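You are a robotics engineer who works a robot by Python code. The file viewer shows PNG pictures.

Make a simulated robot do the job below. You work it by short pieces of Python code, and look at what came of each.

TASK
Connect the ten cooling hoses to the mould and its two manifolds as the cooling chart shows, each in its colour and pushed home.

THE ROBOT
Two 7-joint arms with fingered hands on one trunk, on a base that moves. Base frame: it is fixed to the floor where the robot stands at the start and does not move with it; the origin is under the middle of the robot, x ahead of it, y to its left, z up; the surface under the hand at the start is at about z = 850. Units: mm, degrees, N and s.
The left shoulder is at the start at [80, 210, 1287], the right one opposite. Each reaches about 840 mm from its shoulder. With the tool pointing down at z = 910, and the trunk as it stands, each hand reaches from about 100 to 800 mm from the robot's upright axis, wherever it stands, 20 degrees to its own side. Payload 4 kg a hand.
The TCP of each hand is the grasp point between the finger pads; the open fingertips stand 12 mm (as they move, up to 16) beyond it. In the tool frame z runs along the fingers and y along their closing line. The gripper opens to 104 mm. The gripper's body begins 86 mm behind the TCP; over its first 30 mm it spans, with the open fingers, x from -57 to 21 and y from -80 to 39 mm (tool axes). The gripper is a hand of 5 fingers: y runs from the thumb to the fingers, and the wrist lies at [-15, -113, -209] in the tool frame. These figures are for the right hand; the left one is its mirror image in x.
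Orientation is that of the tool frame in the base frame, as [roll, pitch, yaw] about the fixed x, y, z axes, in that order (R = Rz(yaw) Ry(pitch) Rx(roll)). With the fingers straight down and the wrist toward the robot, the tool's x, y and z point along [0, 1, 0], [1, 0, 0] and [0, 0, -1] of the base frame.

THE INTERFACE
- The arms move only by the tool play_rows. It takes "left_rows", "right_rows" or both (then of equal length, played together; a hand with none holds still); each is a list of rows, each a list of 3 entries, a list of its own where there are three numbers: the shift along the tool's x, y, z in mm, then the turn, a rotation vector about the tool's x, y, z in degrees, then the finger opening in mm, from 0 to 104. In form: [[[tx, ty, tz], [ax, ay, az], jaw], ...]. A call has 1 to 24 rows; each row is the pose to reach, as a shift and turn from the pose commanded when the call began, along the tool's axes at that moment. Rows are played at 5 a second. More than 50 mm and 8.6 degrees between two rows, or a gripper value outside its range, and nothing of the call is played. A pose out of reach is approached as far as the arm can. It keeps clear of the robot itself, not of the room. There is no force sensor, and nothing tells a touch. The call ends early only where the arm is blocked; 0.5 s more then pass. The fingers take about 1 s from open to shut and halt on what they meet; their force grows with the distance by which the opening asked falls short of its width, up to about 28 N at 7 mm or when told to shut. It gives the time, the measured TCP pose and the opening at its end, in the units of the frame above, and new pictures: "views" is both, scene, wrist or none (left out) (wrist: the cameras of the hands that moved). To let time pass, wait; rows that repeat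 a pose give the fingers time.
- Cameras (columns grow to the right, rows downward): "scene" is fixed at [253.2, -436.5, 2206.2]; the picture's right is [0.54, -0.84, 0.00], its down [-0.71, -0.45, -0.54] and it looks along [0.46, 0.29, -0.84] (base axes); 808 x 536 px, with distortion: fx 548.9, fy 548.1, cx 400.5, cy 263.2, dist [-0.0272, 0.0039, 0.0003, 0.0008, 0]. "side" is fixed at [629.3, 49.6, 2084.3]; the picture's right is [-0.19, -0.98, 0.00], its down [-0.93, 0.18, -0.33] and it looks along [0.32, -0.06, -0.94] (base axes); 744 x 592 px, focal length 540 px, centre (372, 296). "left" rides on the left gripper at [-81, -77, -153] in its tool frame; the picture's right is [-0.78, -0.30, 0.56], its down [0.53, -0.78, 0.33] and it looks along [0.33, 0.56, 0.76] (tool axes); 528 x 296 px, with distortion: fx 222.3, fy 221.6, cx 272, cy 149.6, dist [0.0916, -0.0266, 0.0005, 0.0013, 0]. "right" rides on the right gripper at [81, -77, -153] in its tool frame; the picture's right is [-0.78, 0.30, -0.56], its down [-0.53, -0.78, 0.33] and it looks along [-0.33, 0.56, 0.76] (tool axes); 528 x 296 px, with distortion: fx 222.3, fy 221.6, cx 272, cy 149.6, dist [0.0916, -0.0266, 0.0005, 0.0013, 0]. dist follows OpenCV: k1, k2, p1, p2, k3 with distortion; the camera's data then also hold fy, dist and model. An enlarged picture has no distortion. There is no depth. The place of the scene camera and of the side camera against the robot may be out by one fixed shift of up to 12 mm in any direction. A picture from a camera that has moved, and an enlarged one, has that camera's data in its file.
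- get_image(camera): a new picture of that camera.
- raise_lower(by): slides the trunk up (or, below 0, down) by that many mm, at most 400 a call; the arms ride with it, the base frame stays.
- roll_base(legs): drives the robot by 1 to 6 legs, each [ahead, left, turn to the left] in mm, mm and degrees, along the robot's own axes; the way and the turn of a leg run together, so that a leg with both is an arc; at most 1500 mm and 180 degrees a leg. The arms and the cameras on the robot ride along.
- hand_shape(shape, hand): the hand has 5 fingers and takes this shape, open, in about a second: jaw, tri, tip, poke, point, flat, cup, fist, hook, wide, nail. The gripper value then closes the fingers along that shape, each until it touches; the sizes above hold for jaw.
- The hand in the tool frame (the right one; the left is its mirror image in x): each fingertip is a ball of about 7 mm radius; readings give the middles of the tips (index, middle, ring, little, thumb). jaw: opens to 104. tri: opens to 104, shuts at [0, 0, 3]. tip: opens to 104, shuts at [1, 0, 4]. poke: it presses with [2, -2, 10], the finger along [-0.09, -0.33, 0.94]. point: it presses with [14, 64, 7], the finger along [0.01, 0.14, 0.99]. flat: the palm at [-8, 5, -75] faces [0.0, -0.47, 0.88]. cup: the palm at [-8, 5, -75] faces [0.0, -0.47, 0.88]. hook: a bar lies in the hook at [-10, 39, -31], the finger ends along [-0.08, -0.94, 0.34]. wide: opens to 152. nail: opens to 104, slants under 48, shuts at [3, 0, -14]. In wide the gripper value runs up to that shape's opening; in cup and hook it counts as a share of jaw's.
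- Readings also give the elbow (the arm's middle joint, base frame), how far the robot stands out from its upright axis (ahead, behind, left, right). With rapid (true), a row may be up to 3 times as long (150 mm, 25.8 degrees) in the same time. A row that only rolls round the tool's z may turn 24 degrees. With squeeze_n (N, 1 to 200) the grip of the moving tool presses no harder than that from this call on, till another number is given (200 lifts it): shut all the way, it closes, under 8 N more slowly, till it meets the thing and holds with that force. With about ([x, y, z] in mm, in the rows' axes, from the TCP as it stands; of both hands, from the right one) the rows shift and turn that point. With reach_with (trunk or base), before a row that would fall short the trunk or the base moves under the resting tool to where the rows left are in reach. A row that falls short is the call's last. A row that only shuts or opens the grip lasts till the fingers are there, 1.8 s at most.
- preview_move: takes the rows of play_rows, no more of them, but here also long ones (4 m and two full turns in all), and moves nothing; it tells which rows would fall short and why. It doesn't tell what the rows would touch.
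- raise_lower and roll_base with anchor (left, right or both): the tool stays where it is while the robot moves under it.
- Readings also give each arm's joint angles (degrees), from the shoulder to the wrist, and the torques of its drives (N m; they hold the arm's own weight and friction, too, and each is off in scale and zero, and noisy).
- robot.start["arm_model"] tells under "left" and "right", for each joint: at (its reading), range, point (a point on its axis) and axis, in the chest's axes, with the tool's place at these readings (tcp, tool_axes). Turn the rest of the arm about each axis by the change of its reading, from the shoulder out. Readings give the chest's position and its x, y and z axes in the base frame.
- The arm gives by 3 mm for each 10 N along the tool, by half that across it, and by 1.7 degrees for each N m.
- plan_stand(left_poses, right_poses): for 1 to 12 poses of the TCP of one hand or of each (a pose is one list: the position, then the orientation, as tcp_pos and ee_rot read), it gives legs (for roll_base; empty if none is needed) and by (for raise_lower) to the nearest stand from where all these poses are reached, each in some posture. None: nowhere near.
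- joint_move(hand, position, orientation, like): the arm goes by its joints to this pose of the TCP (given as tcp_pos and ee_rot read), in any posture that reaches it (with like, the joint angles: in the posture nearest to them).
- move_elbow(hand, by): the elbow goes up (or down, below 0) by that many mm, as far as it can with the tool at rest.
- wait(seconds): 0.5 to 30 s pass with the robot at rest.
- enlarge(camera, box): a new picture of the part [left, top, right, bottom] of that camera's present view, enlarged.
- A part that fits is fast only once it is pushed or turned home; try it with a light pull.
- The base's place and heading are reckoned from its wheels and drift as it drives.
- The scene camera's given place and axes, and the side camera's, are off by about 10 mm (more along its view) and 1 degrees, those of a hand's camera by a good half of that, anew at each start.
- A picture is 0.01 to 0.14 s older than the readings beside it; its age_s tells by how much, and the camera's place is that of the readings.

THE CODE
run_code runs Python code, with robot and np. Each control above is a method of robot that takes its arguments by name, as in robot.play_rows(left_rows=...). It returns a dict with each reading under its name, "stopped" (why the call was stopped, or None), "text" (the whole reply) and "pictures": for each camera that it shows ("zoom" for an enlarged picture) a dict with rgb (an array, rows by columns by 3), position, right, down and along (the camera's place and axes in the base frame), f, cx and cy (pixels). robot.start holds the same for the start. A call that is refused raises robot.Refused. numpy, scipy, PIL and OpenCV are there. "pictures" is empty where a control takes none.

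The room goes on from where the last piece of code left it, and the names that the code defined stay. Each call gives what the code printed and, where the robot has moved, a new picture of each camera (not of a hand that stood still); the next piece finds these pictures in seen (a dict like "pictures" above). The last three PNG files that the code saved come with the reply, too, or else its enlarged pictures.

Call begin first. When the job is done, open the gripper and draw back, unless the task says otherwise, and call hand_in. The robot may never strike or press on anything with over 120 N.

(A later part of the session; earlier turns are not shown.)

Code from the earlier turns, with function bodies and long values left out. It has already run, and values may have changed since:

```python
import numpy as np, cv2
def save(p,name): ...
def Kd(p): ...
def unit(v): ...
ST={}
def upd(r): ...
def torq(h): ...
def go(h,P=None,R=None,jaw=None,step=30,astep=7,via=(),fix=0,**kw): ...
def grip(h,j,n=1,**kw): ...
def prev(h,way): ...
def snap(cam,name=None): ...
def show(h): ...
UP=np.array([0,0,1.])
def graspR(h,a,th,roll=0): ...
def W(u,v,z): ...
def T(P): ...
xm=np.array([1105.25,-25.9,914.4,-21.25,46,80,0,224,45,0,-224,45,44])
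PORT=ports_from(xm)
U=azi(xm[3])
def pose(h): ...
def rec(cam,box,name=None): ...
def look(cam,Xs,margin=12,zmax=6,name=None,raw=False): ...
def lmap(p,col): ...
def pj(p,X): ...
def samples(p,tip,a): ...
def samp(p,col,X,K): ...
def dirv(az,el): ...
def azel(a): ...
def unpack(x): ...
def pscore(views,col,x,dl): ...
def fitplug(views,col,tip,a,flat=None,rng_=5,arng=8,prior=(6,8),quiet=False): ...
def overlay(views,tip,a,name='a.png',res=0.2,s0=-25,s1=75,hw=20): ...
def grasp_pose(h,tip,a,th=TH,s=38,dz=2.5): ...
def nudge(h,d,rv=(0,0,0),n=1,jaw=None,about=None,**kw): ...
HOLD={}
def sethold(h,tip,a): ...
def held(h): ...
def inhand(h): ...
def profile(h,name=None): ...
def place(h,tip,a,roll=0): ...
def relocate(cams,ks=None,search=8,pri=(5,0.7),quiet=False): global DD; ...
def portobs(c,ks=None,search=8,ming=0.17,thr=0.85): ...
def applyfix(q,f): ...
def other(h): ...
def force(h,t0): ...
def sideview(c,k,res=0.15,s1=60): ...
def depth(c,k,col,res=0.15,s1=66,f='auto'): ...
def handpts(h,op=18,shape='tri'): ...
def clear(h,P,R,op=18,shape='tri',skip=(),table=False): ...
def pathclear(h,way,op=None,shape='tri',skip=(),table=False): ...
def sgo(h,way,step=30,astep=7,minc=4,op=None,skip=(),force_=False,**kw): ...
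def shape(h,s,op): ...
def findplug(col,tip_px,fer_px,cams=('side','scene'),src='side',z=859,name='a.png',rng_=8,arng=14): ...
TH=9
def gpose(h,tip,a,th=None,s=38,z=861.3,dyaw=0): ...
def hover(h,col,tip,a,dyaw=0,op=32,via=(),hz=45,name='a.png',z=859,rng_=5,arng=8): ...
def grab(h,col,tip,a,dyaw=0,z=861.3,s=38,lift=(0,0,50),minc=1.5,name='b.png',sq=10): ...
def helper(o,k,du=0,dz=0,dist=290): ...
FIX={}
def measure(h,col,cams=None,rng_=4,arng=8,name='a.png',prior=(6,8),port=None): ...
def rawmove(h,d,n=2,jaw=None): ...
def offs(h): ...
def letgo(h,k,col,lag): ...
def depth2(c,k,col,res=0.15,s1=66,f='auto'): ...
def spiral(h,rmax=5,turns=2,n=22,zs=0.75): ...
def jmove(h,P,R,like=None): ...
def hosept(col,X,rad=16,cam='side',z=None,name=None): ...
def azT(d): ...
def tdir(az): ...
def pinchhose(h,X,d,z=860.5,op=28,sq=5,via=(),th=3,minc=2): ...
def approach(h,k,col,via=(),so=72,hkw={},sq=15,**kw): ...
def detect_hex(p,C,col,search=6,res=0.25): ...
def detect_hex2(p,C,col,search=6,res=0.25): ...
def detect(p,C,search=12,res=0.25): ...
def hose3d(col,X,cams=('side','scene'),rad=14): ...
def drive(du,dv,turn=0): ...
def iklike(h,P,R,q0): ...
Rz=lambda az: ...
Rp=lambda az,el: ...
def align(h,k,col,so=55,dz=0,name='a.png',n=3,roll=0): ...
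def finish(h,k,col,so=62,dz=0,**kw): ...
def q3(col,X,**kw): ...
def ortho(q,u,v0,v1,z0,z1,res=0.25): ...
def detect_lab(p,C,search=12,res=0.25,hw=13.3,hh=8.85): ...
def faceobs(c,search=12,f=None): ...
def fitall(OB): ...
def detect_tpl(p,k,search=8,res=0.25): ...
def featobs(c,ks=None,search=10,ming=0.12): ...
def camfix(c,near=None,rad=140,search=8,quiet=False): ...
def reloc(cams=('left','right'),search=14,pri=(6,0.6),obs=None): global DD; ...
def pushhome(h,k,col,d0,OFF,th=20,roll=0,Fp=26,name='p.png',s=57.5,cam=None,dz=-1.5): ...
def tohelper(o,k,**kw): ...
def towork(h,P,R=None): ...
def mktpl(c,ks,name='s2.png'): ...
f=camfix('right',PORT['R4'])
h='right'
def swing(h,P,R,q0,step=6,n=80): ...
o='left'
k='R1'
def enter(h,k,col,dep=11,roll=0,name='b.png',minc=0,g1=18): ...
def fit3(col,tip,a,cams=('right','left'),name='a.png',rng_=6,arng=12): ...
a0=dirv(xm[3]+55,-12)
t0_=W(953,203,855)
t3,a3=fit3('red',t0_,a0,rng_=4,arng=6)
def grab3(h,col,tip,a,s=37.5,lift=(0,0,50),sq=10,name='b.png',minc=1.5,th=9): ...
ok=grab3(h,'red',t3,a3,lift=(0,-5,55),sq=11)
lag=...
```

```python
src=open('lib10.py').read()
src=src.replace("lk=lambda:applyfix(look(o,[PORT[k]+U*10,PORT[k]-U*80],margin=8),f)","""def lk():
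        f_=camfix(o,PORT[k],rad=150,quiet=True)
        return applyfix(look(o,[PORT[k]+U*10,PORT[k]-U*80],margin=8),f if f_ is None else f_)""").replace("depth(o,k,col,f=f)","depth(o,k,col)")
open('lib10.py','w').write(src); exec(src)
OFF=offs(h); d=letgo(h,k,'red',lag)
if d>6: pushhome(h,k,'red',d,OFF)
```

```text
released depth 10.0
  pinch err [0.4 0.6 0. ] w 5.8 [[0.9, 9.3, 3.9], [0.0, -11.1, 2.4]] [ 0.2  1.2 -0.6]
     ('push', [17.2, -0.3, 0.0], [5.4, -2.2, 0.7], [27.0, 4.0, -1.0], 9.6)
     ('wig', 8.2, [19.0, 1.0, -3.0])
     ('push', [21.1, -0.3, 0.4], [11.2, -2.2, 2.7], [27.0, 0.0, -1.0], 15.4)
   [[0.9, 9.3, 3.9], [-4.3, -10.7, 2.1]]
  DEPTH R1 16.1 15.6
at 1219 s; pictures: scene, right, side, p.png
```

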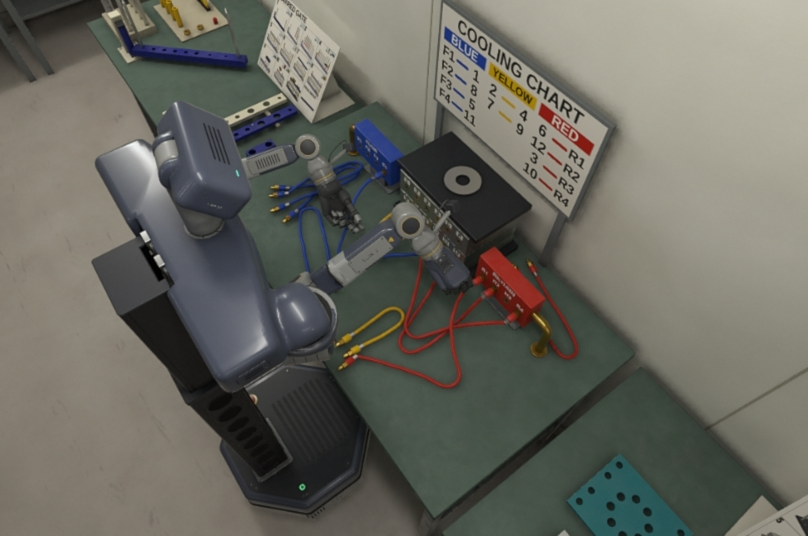

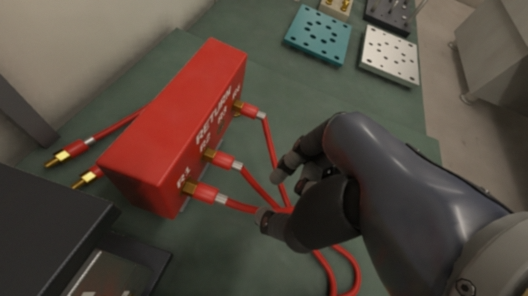

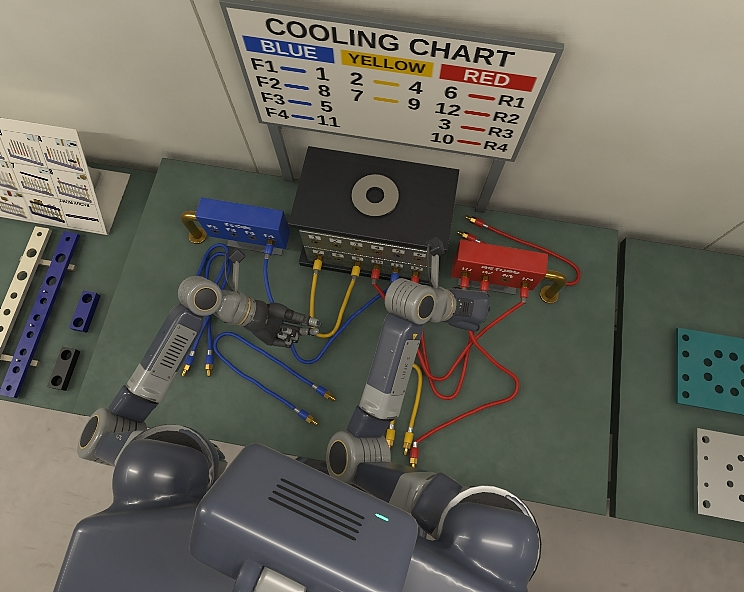

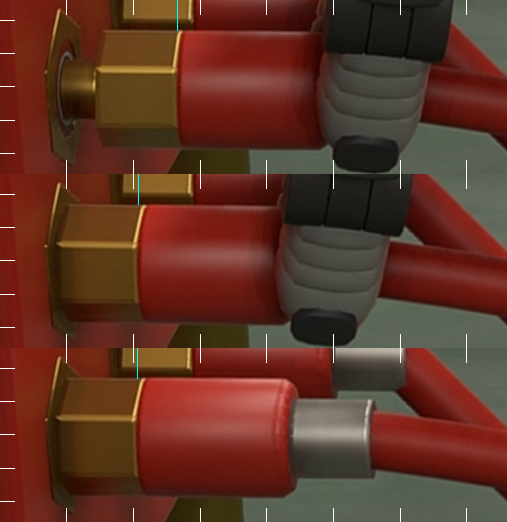

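```python
sgo(h,[(W(900,150,1060),None)]); shape(h,'tri',24)
sgo(h,[(W(860,100,1020),Rz(60))])
sgo('left',[(W(850,520,1100),None)])
drive(-115,-30)
sgo(h,[(W(720,60,1000),Rz(130))]); show(h)
reloc()
rec('side',[370,405,460,477],'s1.png')
```

```text
base [333.8 304.6   0. ] -20.5
right [ 692.4 -203.4  999.2] [180.   -9.1 109.9] w 21.9 q [  26.7   15.7    3.6  112.4   41.2 -115.2  -45.1] elb [461.3, -111.1, 999.8]
DD [ 5.8 -8.7] -1.01 n 17 res med 0.21 max 0.48
at 1232 s; pictures: scene, right, left, side, s1.png
```

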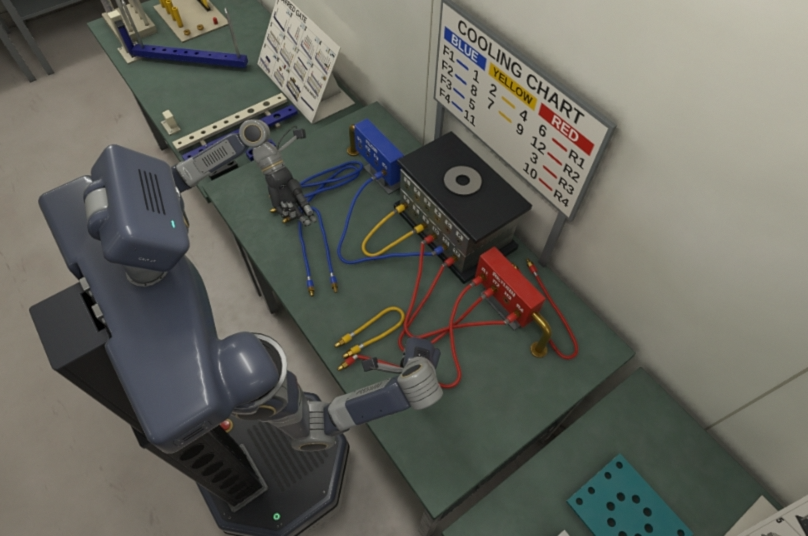

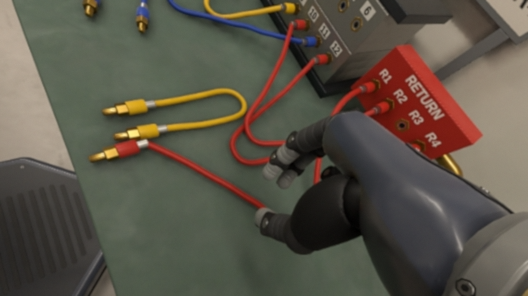

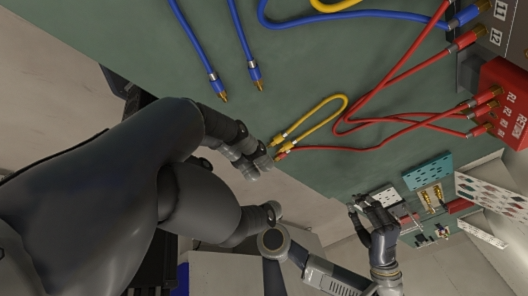

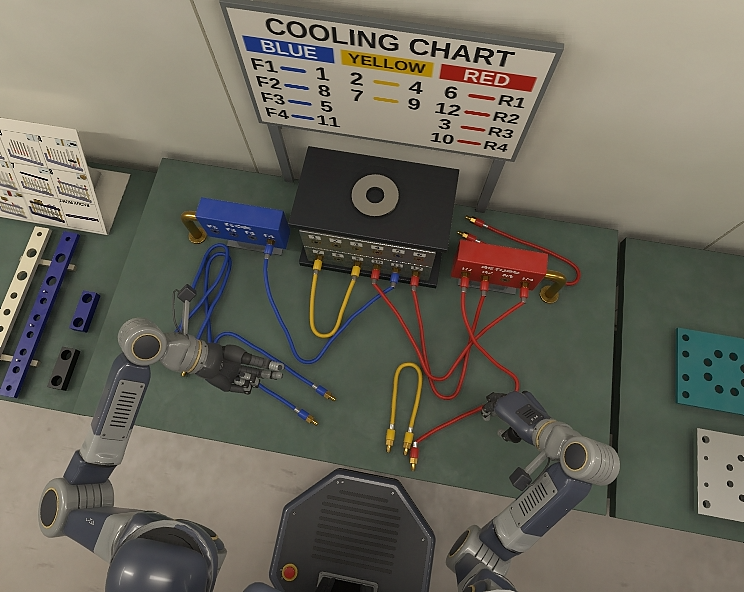

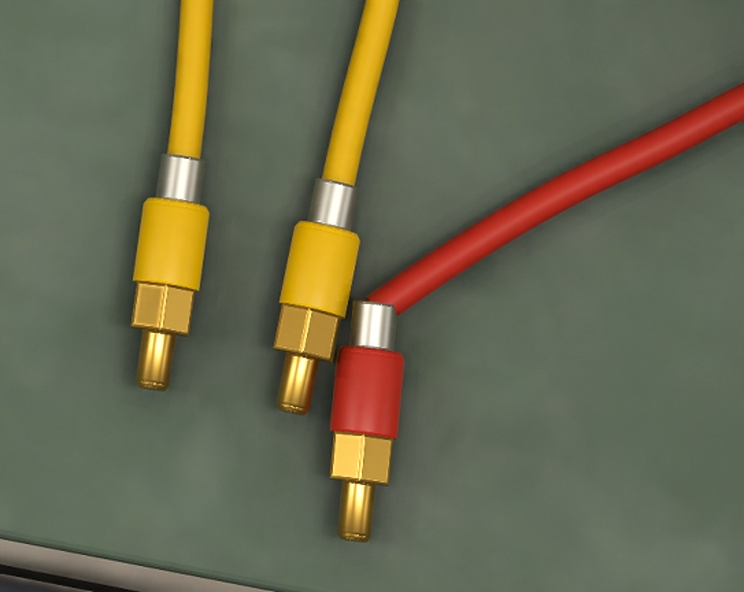

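```python
tipR,aR=findplug('red',(412.7,470.6),(415.4,443))
P,R=gpose(h,tipR,aR); print(prev(h,[(P+UP*45,R,None),(P+aR*24,R,None)])[:200])
tipR,aR=hover(h,'red',tipR,aR,op=24,via=[(P+UP*110,R)]); show(h)
```

```text
plug tip [605.5 196.4 860.3] az -176.2 el -0.2 sd [0.1 0.1 0.2 0.2 0.5] [('side', 60, 0.14), ('scene', 48, 0.14)]
every row is in reach
right fingertips at the last pose, as now bent (base frame): [[645.0, -19.0, 858.0], [661.0, -24.0, 855.0], [677.0, -56.0, 911.0], [689.0, -60.0, 917.0], [641.0, -59.0, 858.0]]
plug tip [608.4 196.6 859. ] az -176.6 el 0.0 sd [0.1 0.1 0.  0.3 0.3] [('right', 49, 0.11)]
right [672.7 -47.9 904.5] [-179.7   -8.9  163.3] w 21.9 q [  55.2    8.4  -59.7  104.1   47.5 -109.6  -70.9] elb [409.8, -103.4, 998.4]
at 1234 s; pictures: scene, right, side, a.png
```

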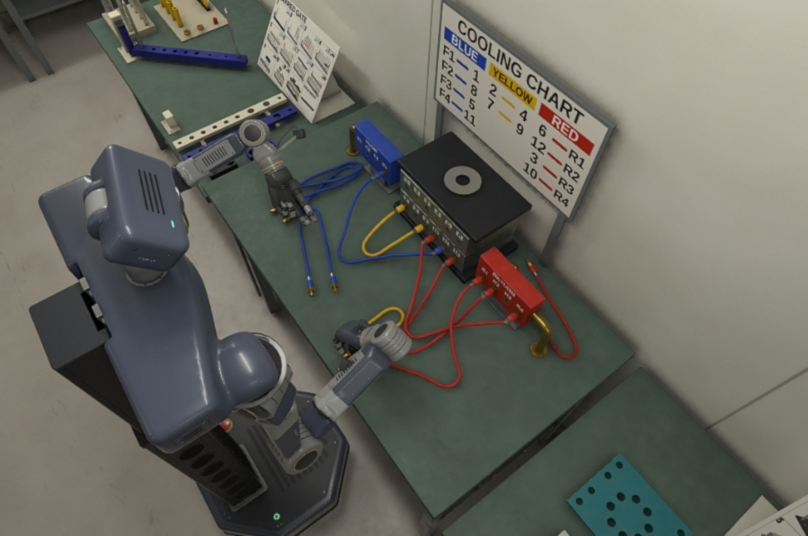

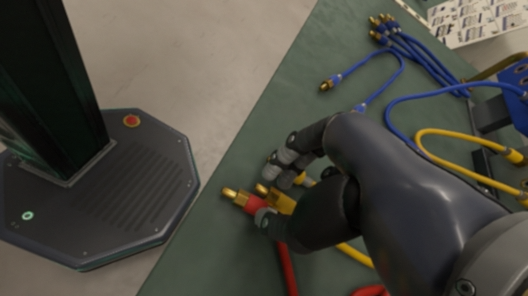

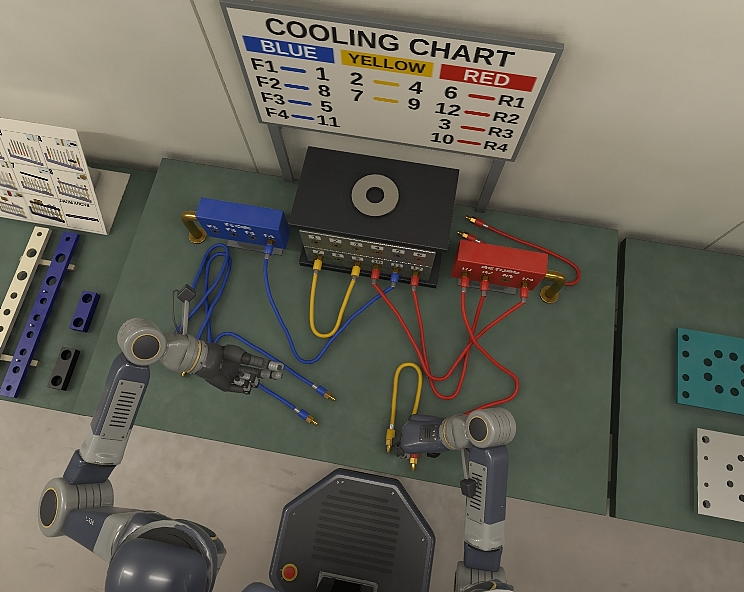

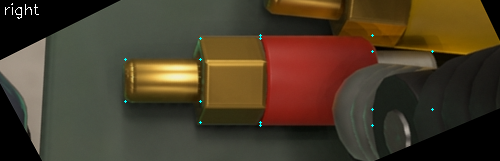

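```python
grip(h,32,1); grip(h,26,2); print(ST['right_gripper_width'],[ST['right_fingertips'][i] for i in(0,1,4)])
P,R=gpose(h,tipR,aR,z=863.5)
sgo(h,[(P+aR*25+UP*14,R)],step=12); go(h,P+aR*25,R,step=4); t0=torq(h)
go(h,P-aR*2,R,step=4); print(force(h,t0),T(pose(h)[0]))
vs=[look(h,[tipR+aR*15,tipR-aR*70],margin=8)]; save(vs[0],'s1.png')
t_,a_=fitplug(vs,'red',tipR,aR,flat=859,rng_=4,arng=8,prior=(5,6))
```

```text
26.0 [[8.0, 19.0, 3.2], [-8.5, 20.2, 3.6], [-0.2, -20.0, 2.6]]
[ 2.  -3.2  2. ] [647.4 199.3 864. ]
plug tip [608.6 196.9 859. ] az -176.3 el 0.0 sd [0.1 0.1 0.1 0.4 0.3] [('right', 59, 0.21)]
at 1240 s; pictures: scene, right, side, s1.png
```

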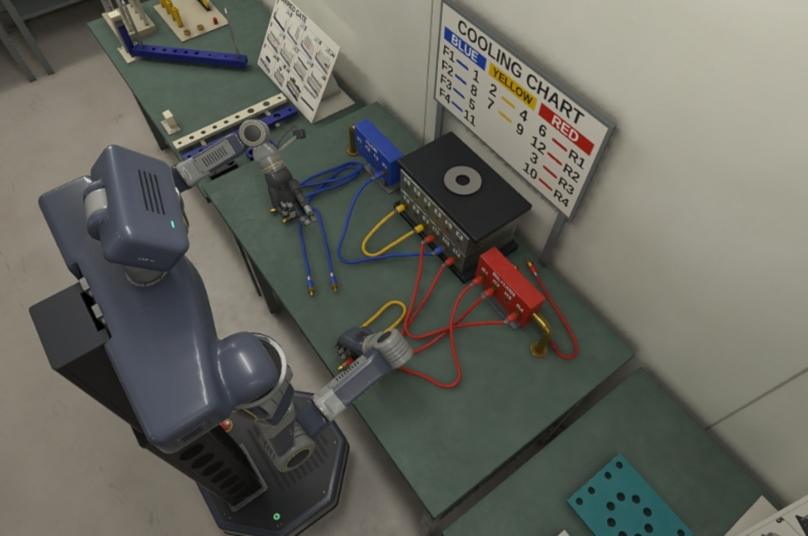

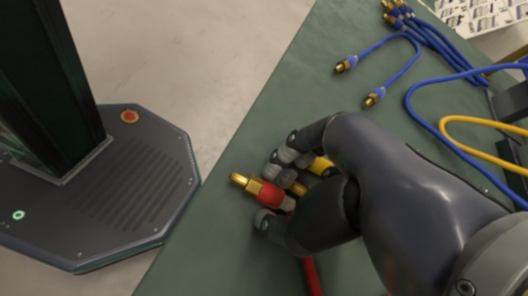

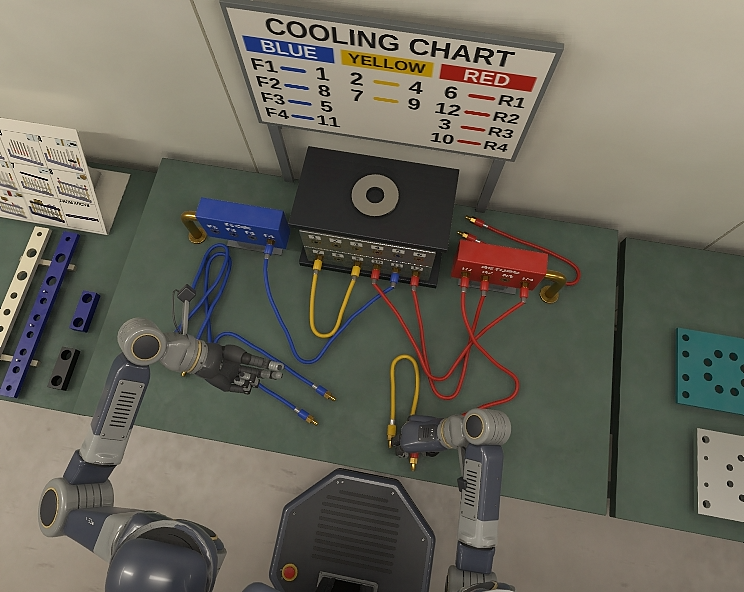

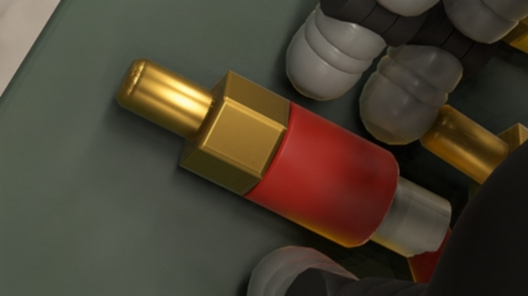

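```python
def closeon(h,tip,a,s=38,z=860.6,lift=(0,0,50),sq=10,name='b.png'):
    P,R=gpose(h,tip,a,z=z,s=s); go(h,P,R,step=3)
    sx=1 if h=='right' else -1; at=np.array([sx*np.cos(np.radians(TH)),0,np.sin(np.radians(TH))]); HOLD[h]=(np.array([0,0,3.7])+at*s,at)
    grip(h,0,3,squeeze_n=sq); w0=ST[h+'_gripper_width']; nudge(h,W(*lift),n=6); w=ST[h+'_gripper_width']
    print('  width',w0,w,[ST[h+'_fingertips'][i] for i in(0,1,4)])
    t,a2=held(h); save(look(h,[t+a2*15,t-a2*70],margin=8),name); return w>10
sgo('left',[(W(730,660,1120),None)])
ok=closeon(h,t_,a_,lift=(0,0,55)); print(ok)
if ok:
    sgo(h,[(W(680,260,945),Rz(160)),(W(740,340,960),Rz(120)),(W(790,370,975),Rz(80))],step=14,astep=6); show(h)
    upd(robot.move_elbow(hand=h,by=-200)); show(h)
```

```text
width 14.5 12.2 [[8.7, 12.1, 4.2], [-7.5, 13.3, 3.4], [-1.5, -15.2, 3.6]]
True
right [871.2  58.5 974.9] [180.   -8.8  59.9] w 12.2 q [ -6.8  33.2 -52.1  95.4  -5.6 -94.9  70.2] elb [565.8, -119.9, 1038.9]
right [871.2  58.9 975.1] [-179.9   -8.8   59.9] w 12.2 q [-37.2  24.2  -9.6  95.3 -21.8 -90.7  53.6] elb [519.6, -41.2, 1016.0]
at 1251 s; pictures: scene, right, left, side, b.png
```

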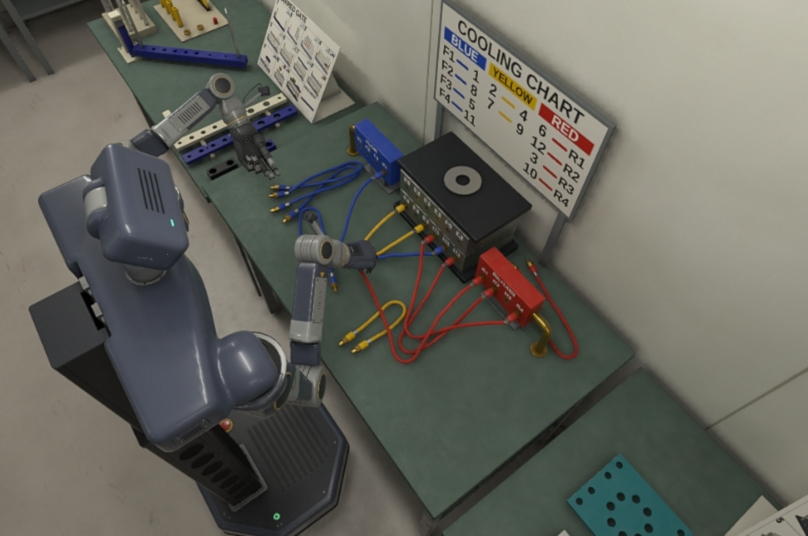

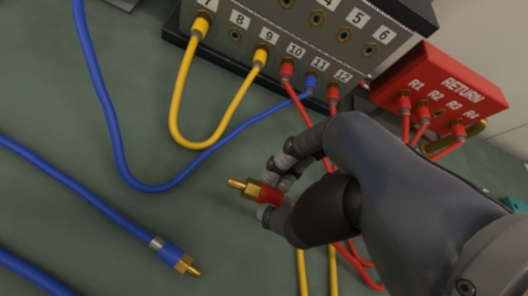

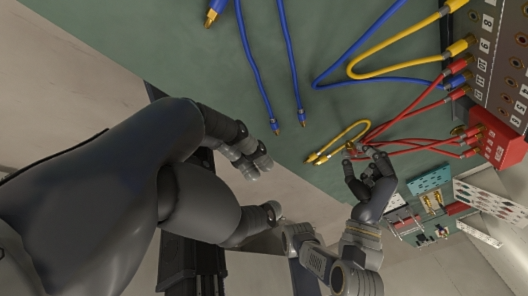

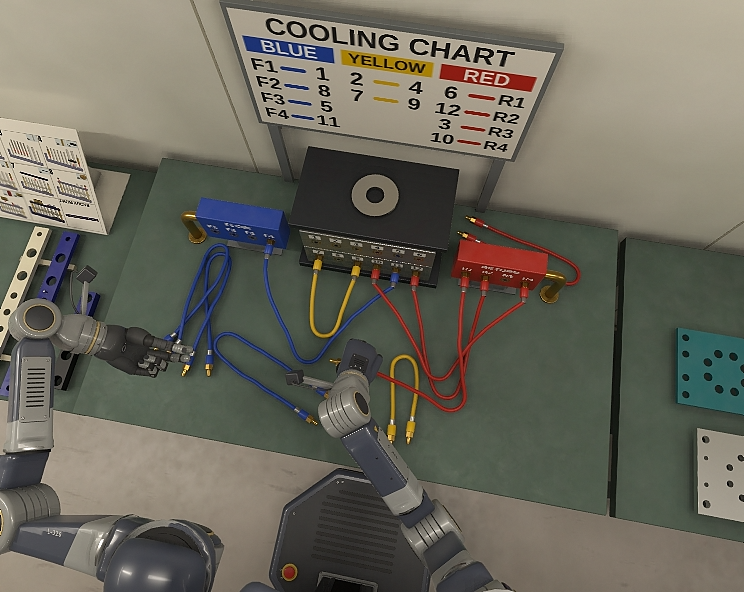

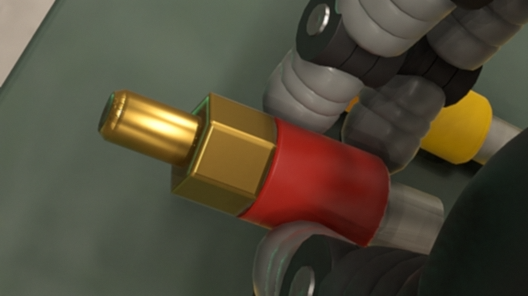

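```python
k=6;o='left'
sgo(h,[(W(770,300,980),Rz(50))],step=14,astep=6)
drive(113,20)
sgo(h,[(W(895,280,990),Rz(15))],step=14,astep=6); show(h)
sgo(o,[helper(o,k,dz=40,dist=290)])
reloc(); FIX.clear(); grip(h,0,2,squeeze_n=14)
sgo(h,[place(h,PORT[k]-U*92,U)],step=12,astep=5)
measure(h,'red',port=k,arng=10)
print(align(h,k,'red',so=84)); show(h)
```

```text
base [452.2 320.5   0. ] -20.3
right [936.6 -62.5 990.2] [-179.9   -9.2   -5.3] w 14.1 q [ -58.6   33.1   22.6   87.7  -56.1 -115.1   91.1] elb [643.8, 12.1, 1036.7]
DD [ 3.5 -8.6] -1.12 n 32 res med 0.28 max 0.95
  fix right [-0.1 -0.6 -0.9] [0.06, 0.05, 0.09] p5 l5 p6 l6 l10 l11 l12 lR1 res 0.06
  fix left [-1.4  0.6  0.1] [0.07, -0.08, 0.24] p3 l3 p4 l4 p5 l5 p6 l6 l10 l11 l12 lR1 res 0.34
plug tip [948.5 267.9 993.8] az 8.5 el 1.5 sd [0.1 0.1 0.2 0.4 0.4] [('right', 51, 0.12), ('left', 36, 0.04)]
   sleeve mid in tool [ 0.8 -1.4  5. ] tilt 7.6 yaw -8.4 w 12.9
   tip-port [-91.    6.4  -0.6]
  fix right [-0.5 -0.9  0.3] [-0.0, 0.11, 0.22] p5 l5 p6 l6 l11 l12 lR1 res 0.07
  fix left [-1.3  0.6  0.2] [0.11, -0.1, 0.23] p3 l3 p4 l4 p5 l5 p6 l6 l10 l11 l12 lR1 res 0.23
plug tip [956.6 261.3 994.4] az -0.2 el -0.4 sd [0.1 0.1 0.3 0.4 0.7] [('right', 51, 0.22), ('left', 39, 0.11)]
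   sleeve mid in tool [ 2.1 -0.6  4.5] tilt 7.9 yaw -8.2 w 12.9
   tip-port [-82.9  -0.2  -0. ]
True
right [948.3 -88.5 998.8] [-179.9   -7.4  -28.5] w 12.9 q [ -60.4   48.3   41.7   73.1  -72.3 -115.3  102.1] elb [687.4, 60.5, 1089.3]
at 1261 s; pictures: scene, right, left, side, a.png
```

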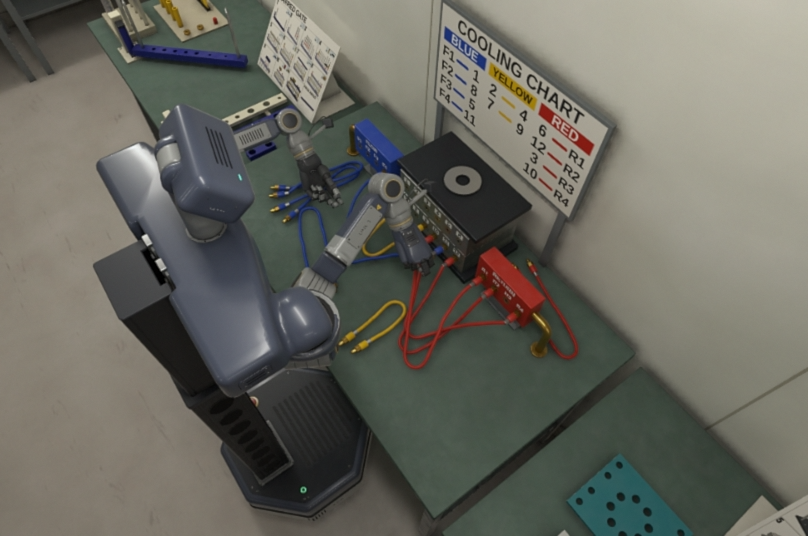

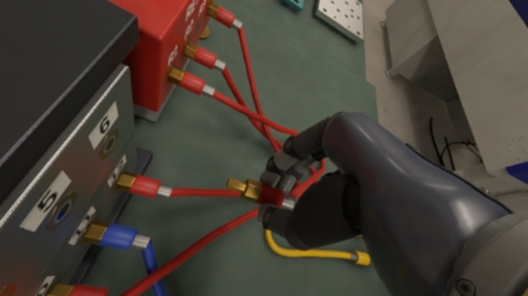

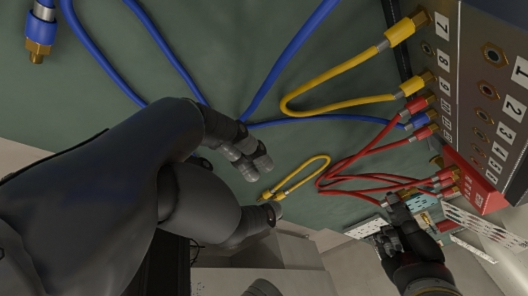

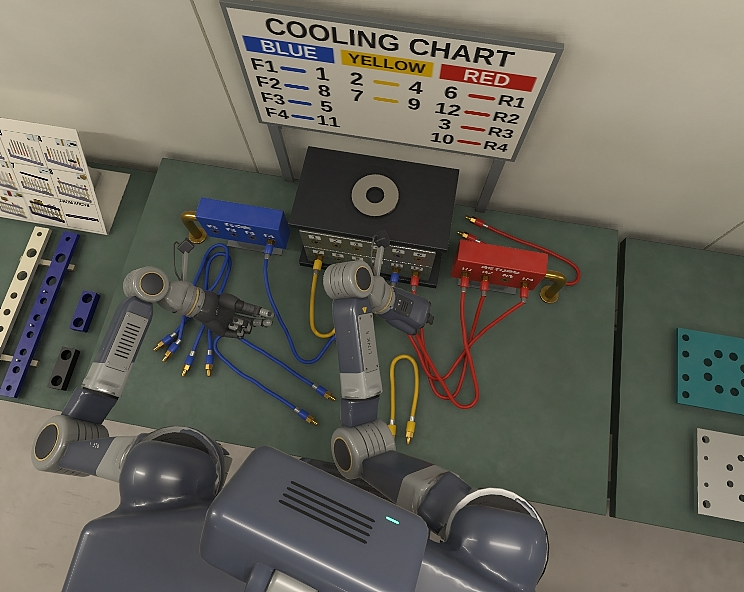

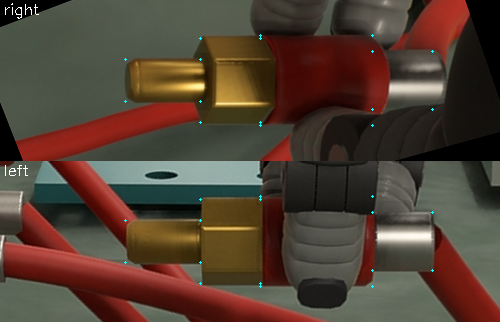

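```python
upd(robot.move_elbow(hand=h,by=70)); show(h)
def finish(h,k,col,so=72,dz=0,**kw):
    if not align(h,k,col,so=so,dz=dz): print('not aligned'); return None
    d,lag=enter(h,k,col)
    if d<7: print('NOT ENTERED',d,lag); return None
    OFF=offs(h); d=letgo(h,k,col,lag)
    if d<6: print('SLIPPED BACK'); return None
    return pushhome(h,k,col,d,OFF,**kw)
finish(h,k,'red',so=82)
```

```text
right [947.9 -88.8 999. ] [180.   -7.4 -28.3] w 12.4 q [-71.7  62.4  71.3  73.4 -95.9 -98.4 100.1] elb [681.7, 126.8, 1153.7]
  fix right [-0.4 -1.2 -0.5] [0.09, 0.11, 0.05] p5 l5 p6 l6 l11 l12 lR1 res 0.09
  fix left [-1.4  0.6  0.2] [0.07, -0.08, 0.24] p3 l3 p4 l4 p5 l5 p6 l6 l10 l11 l12 lR1 res 0.33
plug tip [957.8 260.1 993.6] az -2.3 el -1.3 sd [0.1 0.1 0.2 0.4 0.5] [('right', 50, 0.13), ('left', 38, 0.07)]
   sleeve mid in tool [ 1.5 -1.1  4. ] tilt 9.5 yaw -5.8 w 12.4
   tip-port [-81.7  -1.3  -0.8]
  fix right [ 0.3 -0.2 -0.4] [0.08, 0.03, 0.17] p5 l5 p6 l6 l11 l12 lR1 res 0.08
  fix left [-0.9  0.3  0.4] [0.13, -0.08, 0.17] p3 l3 p4 l4 p5 l5 p6 l6 l10 l11 l12 lR1 res 0.29
plug tip [957.5 261.9 995.2] az -0.2 el 0.2 sd [0.2 0.1 0.2 0.  0.6] [('right', 51, 0.2), ('left', 37, 0.12)]
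   sleeve mid in tool [ 2.9 -1.7  4.8] tilt 9.0 yaw -6.0 w 12.4
   tip-port [-82.    0.4   0.8]
  clear (17.5, 'mould')
plug tip [1020.7  263.5  994. ] az 2.1 el -0.4 sd [0.1 0.1 0.2 0.5 0.8] [('right', 52, 0.26), ('left', 18, 0.09)]
  at gap: err [-0.7  2.1 -0.4] read-pred [ 0.1  1.3 -0.7] nf 11
  gap 3.0 dz -0.4
  tap 0 depth 3.7 [ 2.2 -1.  -0.7]
  enter [(10.0, 8.4, 4, 0, 1), (13.0, 8.7, 9, 0, -1), (15.0, 13.2, 8, 0, 1), (17.0, 13.4, 11, -1, 1), (19.0, 12.7, 16, 0, 1)] depth 8.8
  released depth 9.4
  pinch err [-1.3  0.3 -1.1] w 5.4 [[1.6, 10.2, 4.4], [0.1, -10.1, 2.7]] [ 0.   0.6 -0.4]
     ('push', [25.6, -0.0, 1.4], [22.7, -0.5, 3.3], [8.0, 2.0, -6.0], 9.1)
   [[1.2, 12.2, 5.1], [-4.2, -12.3, 3.9]]
  DEPTH 6 9.5 9.1
at 1293 s; pictures: scene, right, side, a.png, b.png, p.png
```

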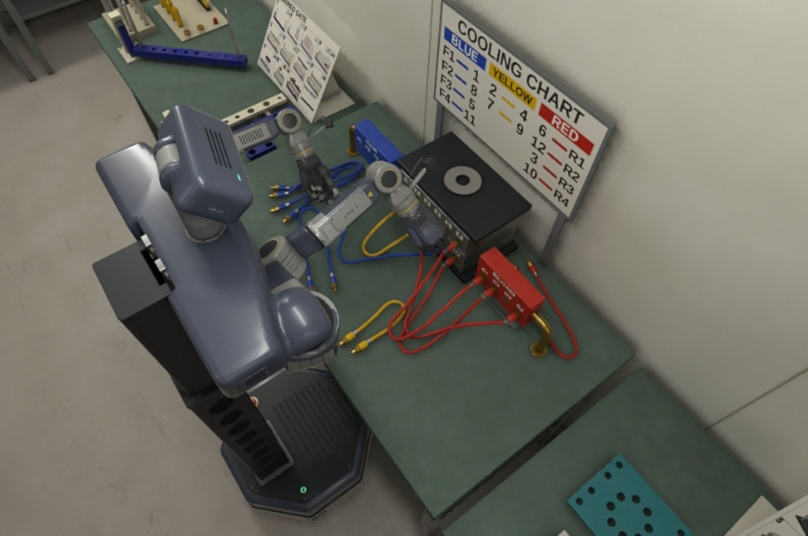

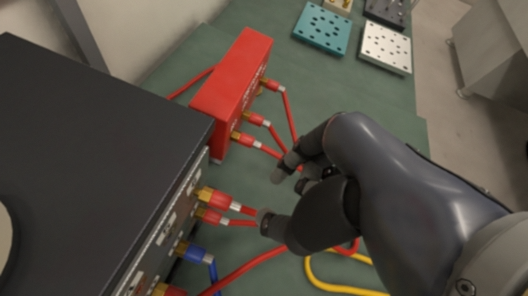

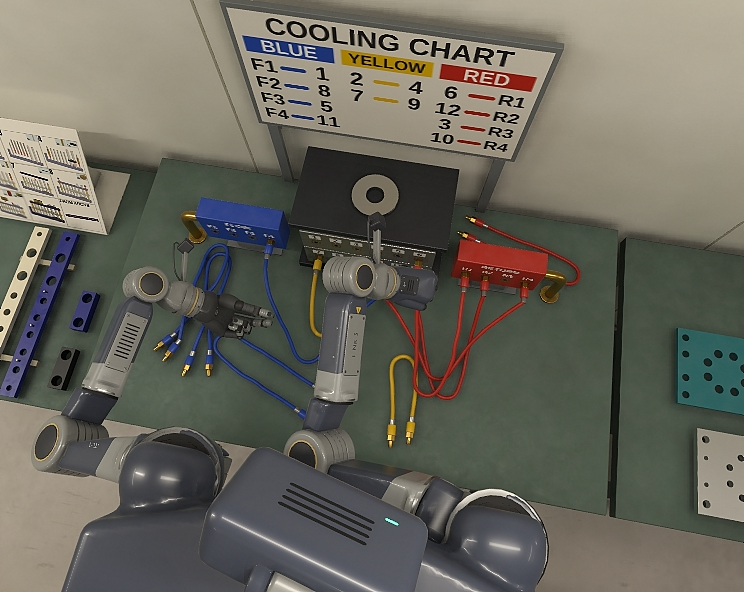

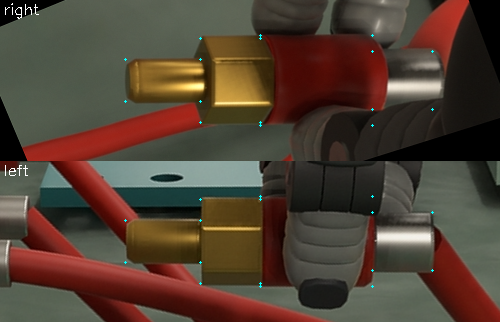

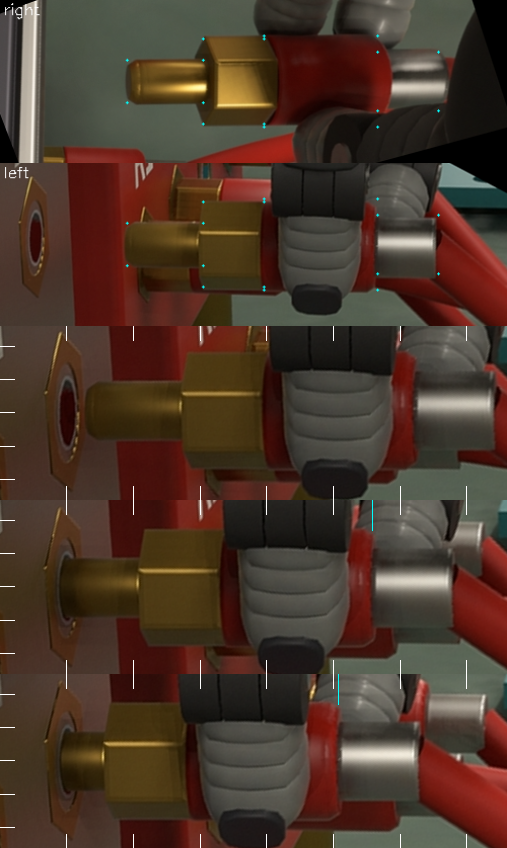

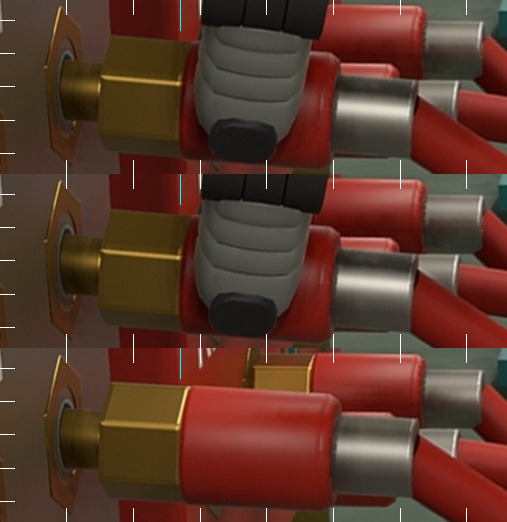

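```python
src=open('lib9.py').read()
src=src.replace("    o=cam or other(h); R=graspR(h,U,th,roll); P=PORT[k]+U*(d0-s)-OFF-R[:,2]*3.0+UP*dz\n","""    o=cam or other(h); R=graspR(h,U,th,roll); dr=droop(o,k,col,d0) if dr is None else dr
    P=PORT[k]+U*(d0-s)-OFF-R[:,2]*3.0+UP*(dz+dr)
""").replace("cam=None,dz=-1.5)","cam=None,dr=None,dz=-0.8)").replace("    ims=[]; tot=np.zeros(3)","    if dr<-1.2: rawmove(h,-UP*dr*0.8)\n    ims=[]; tot=np.zeros(3)")
src+='''
def droop(o,k,col,d0):
    f=camfix(o,PORT[k],rad=150,quiet=True); t0_=PORT[k]+U*d0
    q=applyfix(look(o,[PORT[k]+U*15,PORT[k]-U*60],margin=8),f)
    t,a=fitplug([q],col,t0_,U,rng_=1.5,arng=5,prior=(1.5,3),quiet=True); nn=unit(np.cross(U,PORT[k]-q['position']))
    dr=float(np.clip(((t-a*55-PORT[k])@nn)/nn[2],-4.5,2)); print('  droop %.1f'%dr); return dr
'''
open('lib9.py','w').write(src); exec(src)
pushhome(h,k,'red',9.4,OFF if False else offs(h))
```

```text
droop -3.7
  pinch err [ 1.   0.7 -1. ] w 5.4 [[2.1, 8.9, 4.5], [0.3, -12.0, 2.8]] [-0.1  1.4 -1. ]
     ('push', [18.8, -0.1, 0.0], [8.9, -1.0, 2.8], [26.0, 3.0, 1.0], 10.8)
     ('wig', 12.7, [21.0, -1.0, -2.0])
     ('push', [22.1, -0.1, 0.0], [13.0, -0.0, 2.8], [27.0, -1.0, -1.0], 15.9)
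   [[1.2, 9.1, 4.1], [-3.7, -10.2, 1.8]]
  DEPTH 6 16.4 15.8
at 1311 s; pictures: scene, right, side, p.png
```

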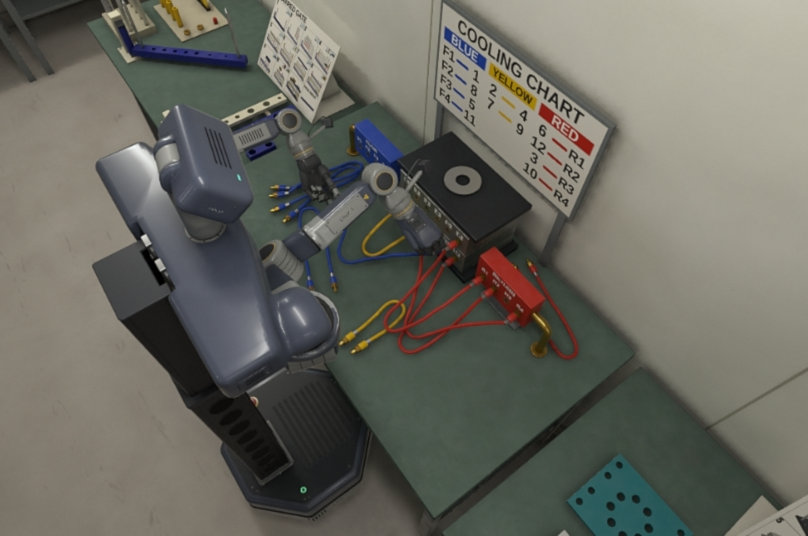

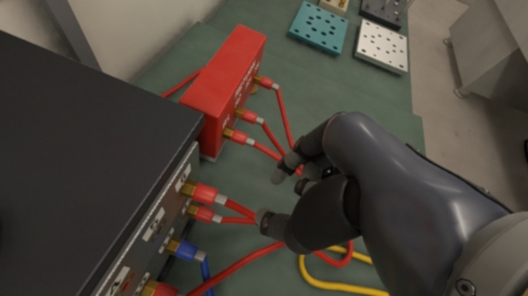

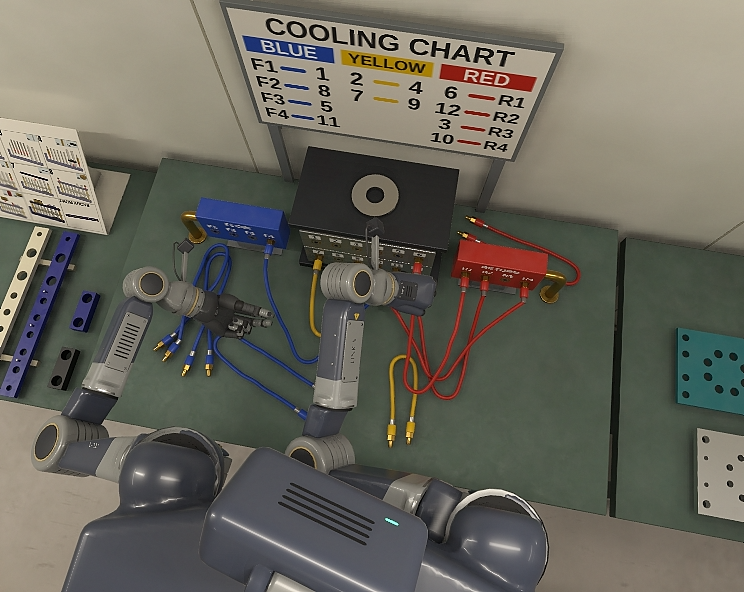

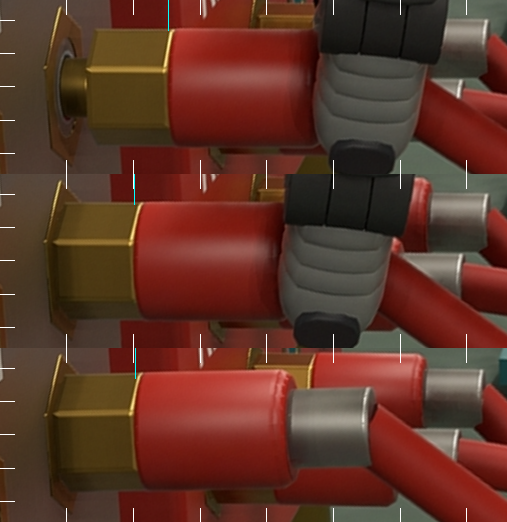

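```python
sgo('right',[(W(900,240,1090),None)]); shape('right','tri',22)
sgo('right',[(W(820,120,1100),None)])
tohelper('right',6,dz=130,dist=230)
sgo('left',[(W(800,600,1130),None)])
drive(-60,240)
save(snap('side'),'s1.png'); rec('side',[130,220,400,435],'s2.png')
```

```text
right [ 803.8 -277.3 1115.9] [-95.3   0.2 -20.3] w 21.7 q [  82.3   65.9  -72.5   84.9  112.7 -102.5   97.5] elb [453.7, -347.6, 1166.8]
base [385.7 560.2   0. ] -20.2
at 1330 s; pictures: scene, right, left, side, s1.png, s2.png
```

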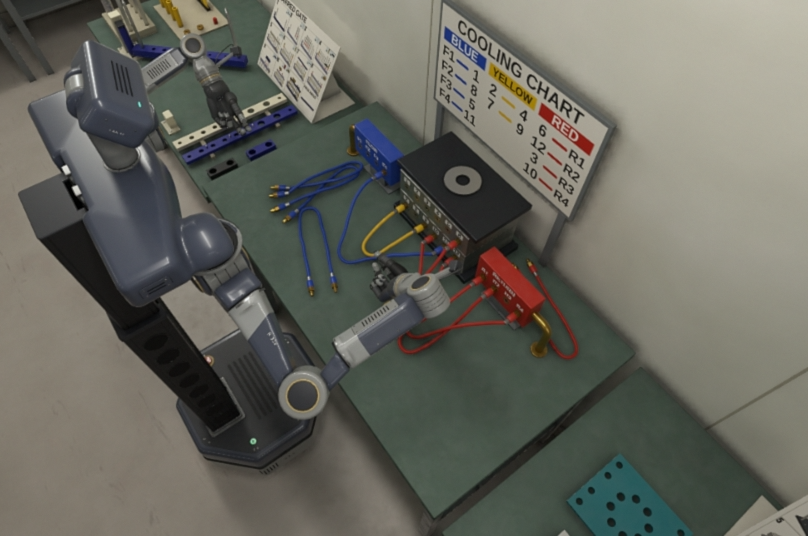

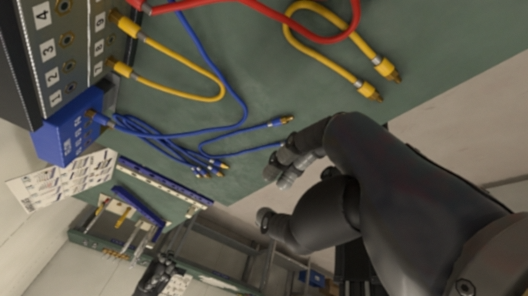

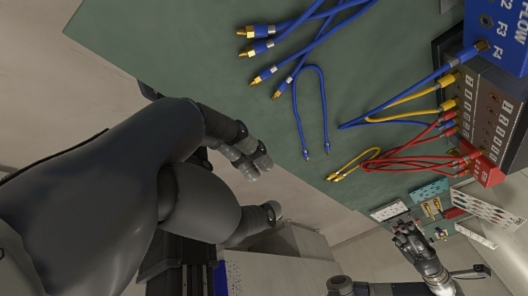

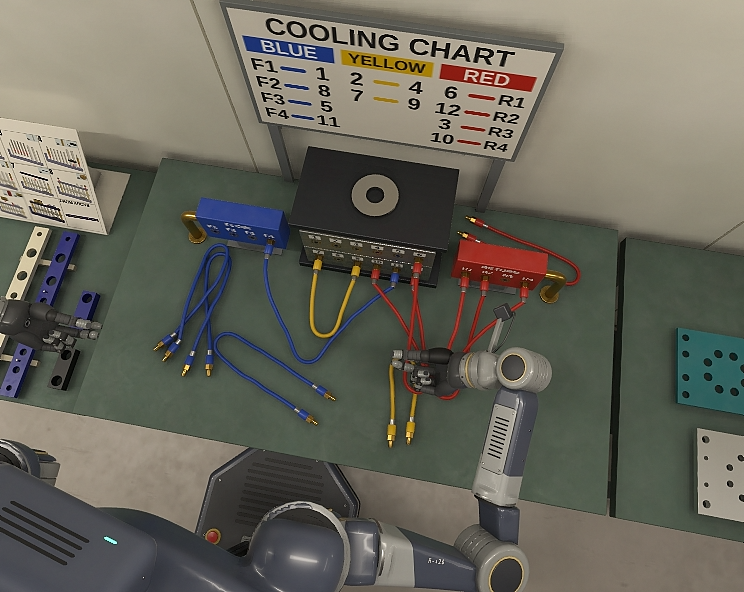

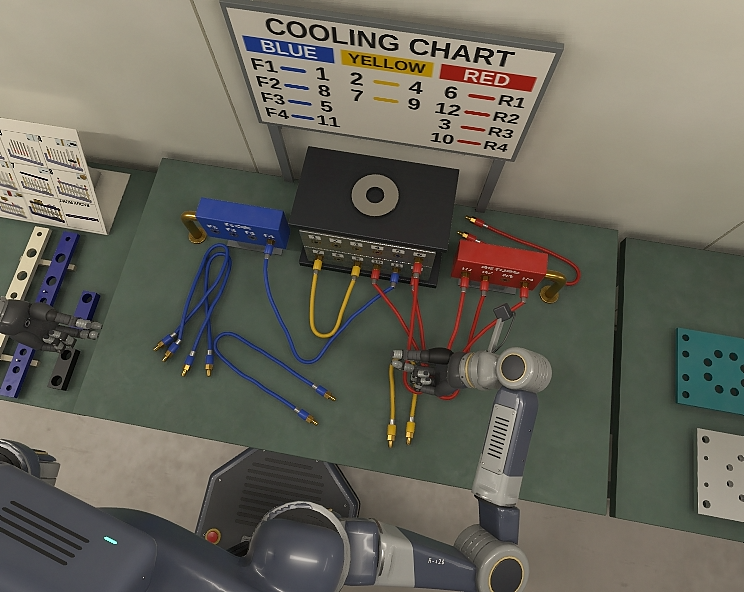

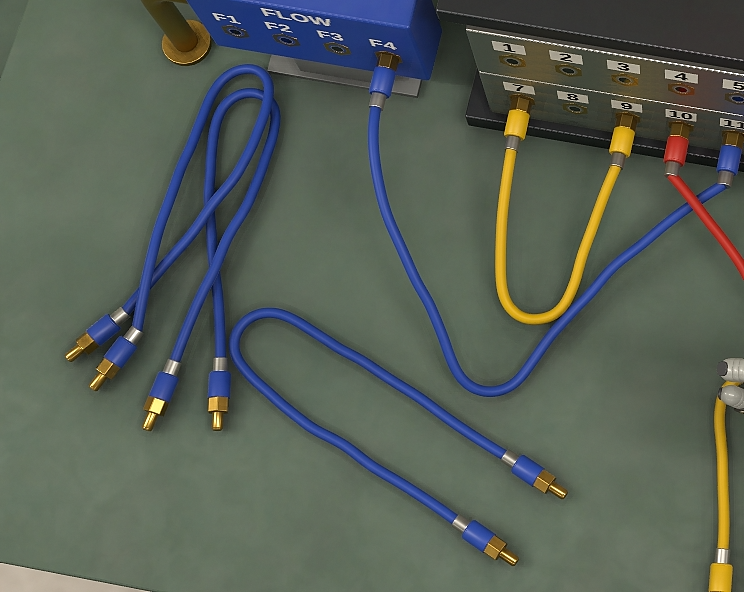

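```python
h='left'; o='right'
towork(h,W(835,657,1010),graspR(h,tdir(-8),30))
reloc()
mktpl(h,['F1','F2','F3','F4'])
tipB,aB=findplug('blue',(335,399),(315,386),cams=('side','scene'))
```

```text
left [1015.7  309.  1009.7] [-179.9   29.8  151.9] w 21.6 q [ -98.6   67.2   98.2  105.1 -100.1  -55.3   95.3] elb [550.7, 316.7, 1185.4]
DD [  3.1 -12.2] -1.13 n 18 res med 0.21 max 0.72
  fix left [-0.1  0.5  0.7] [0.03, -0.05, 0.06] pF1 pF2 pF3 res 0.03
F1 (0.98, array([ 0. , -0.1, -0.1]))
F2 (0.98, array([ 0. , -0. , -0.1]))
F3 (0.98, array([-0., -0., -0.]))
plug tip [724.5 392.4 859.1] az -112.4 el 0.2 sd [0.1 0.1 0.1 0.3 0.4] [('side', 59, 0.21), ('scene', 52, 0.43)]
at 1340 s; pictures: scene, left, side, s2.png, a.png
```

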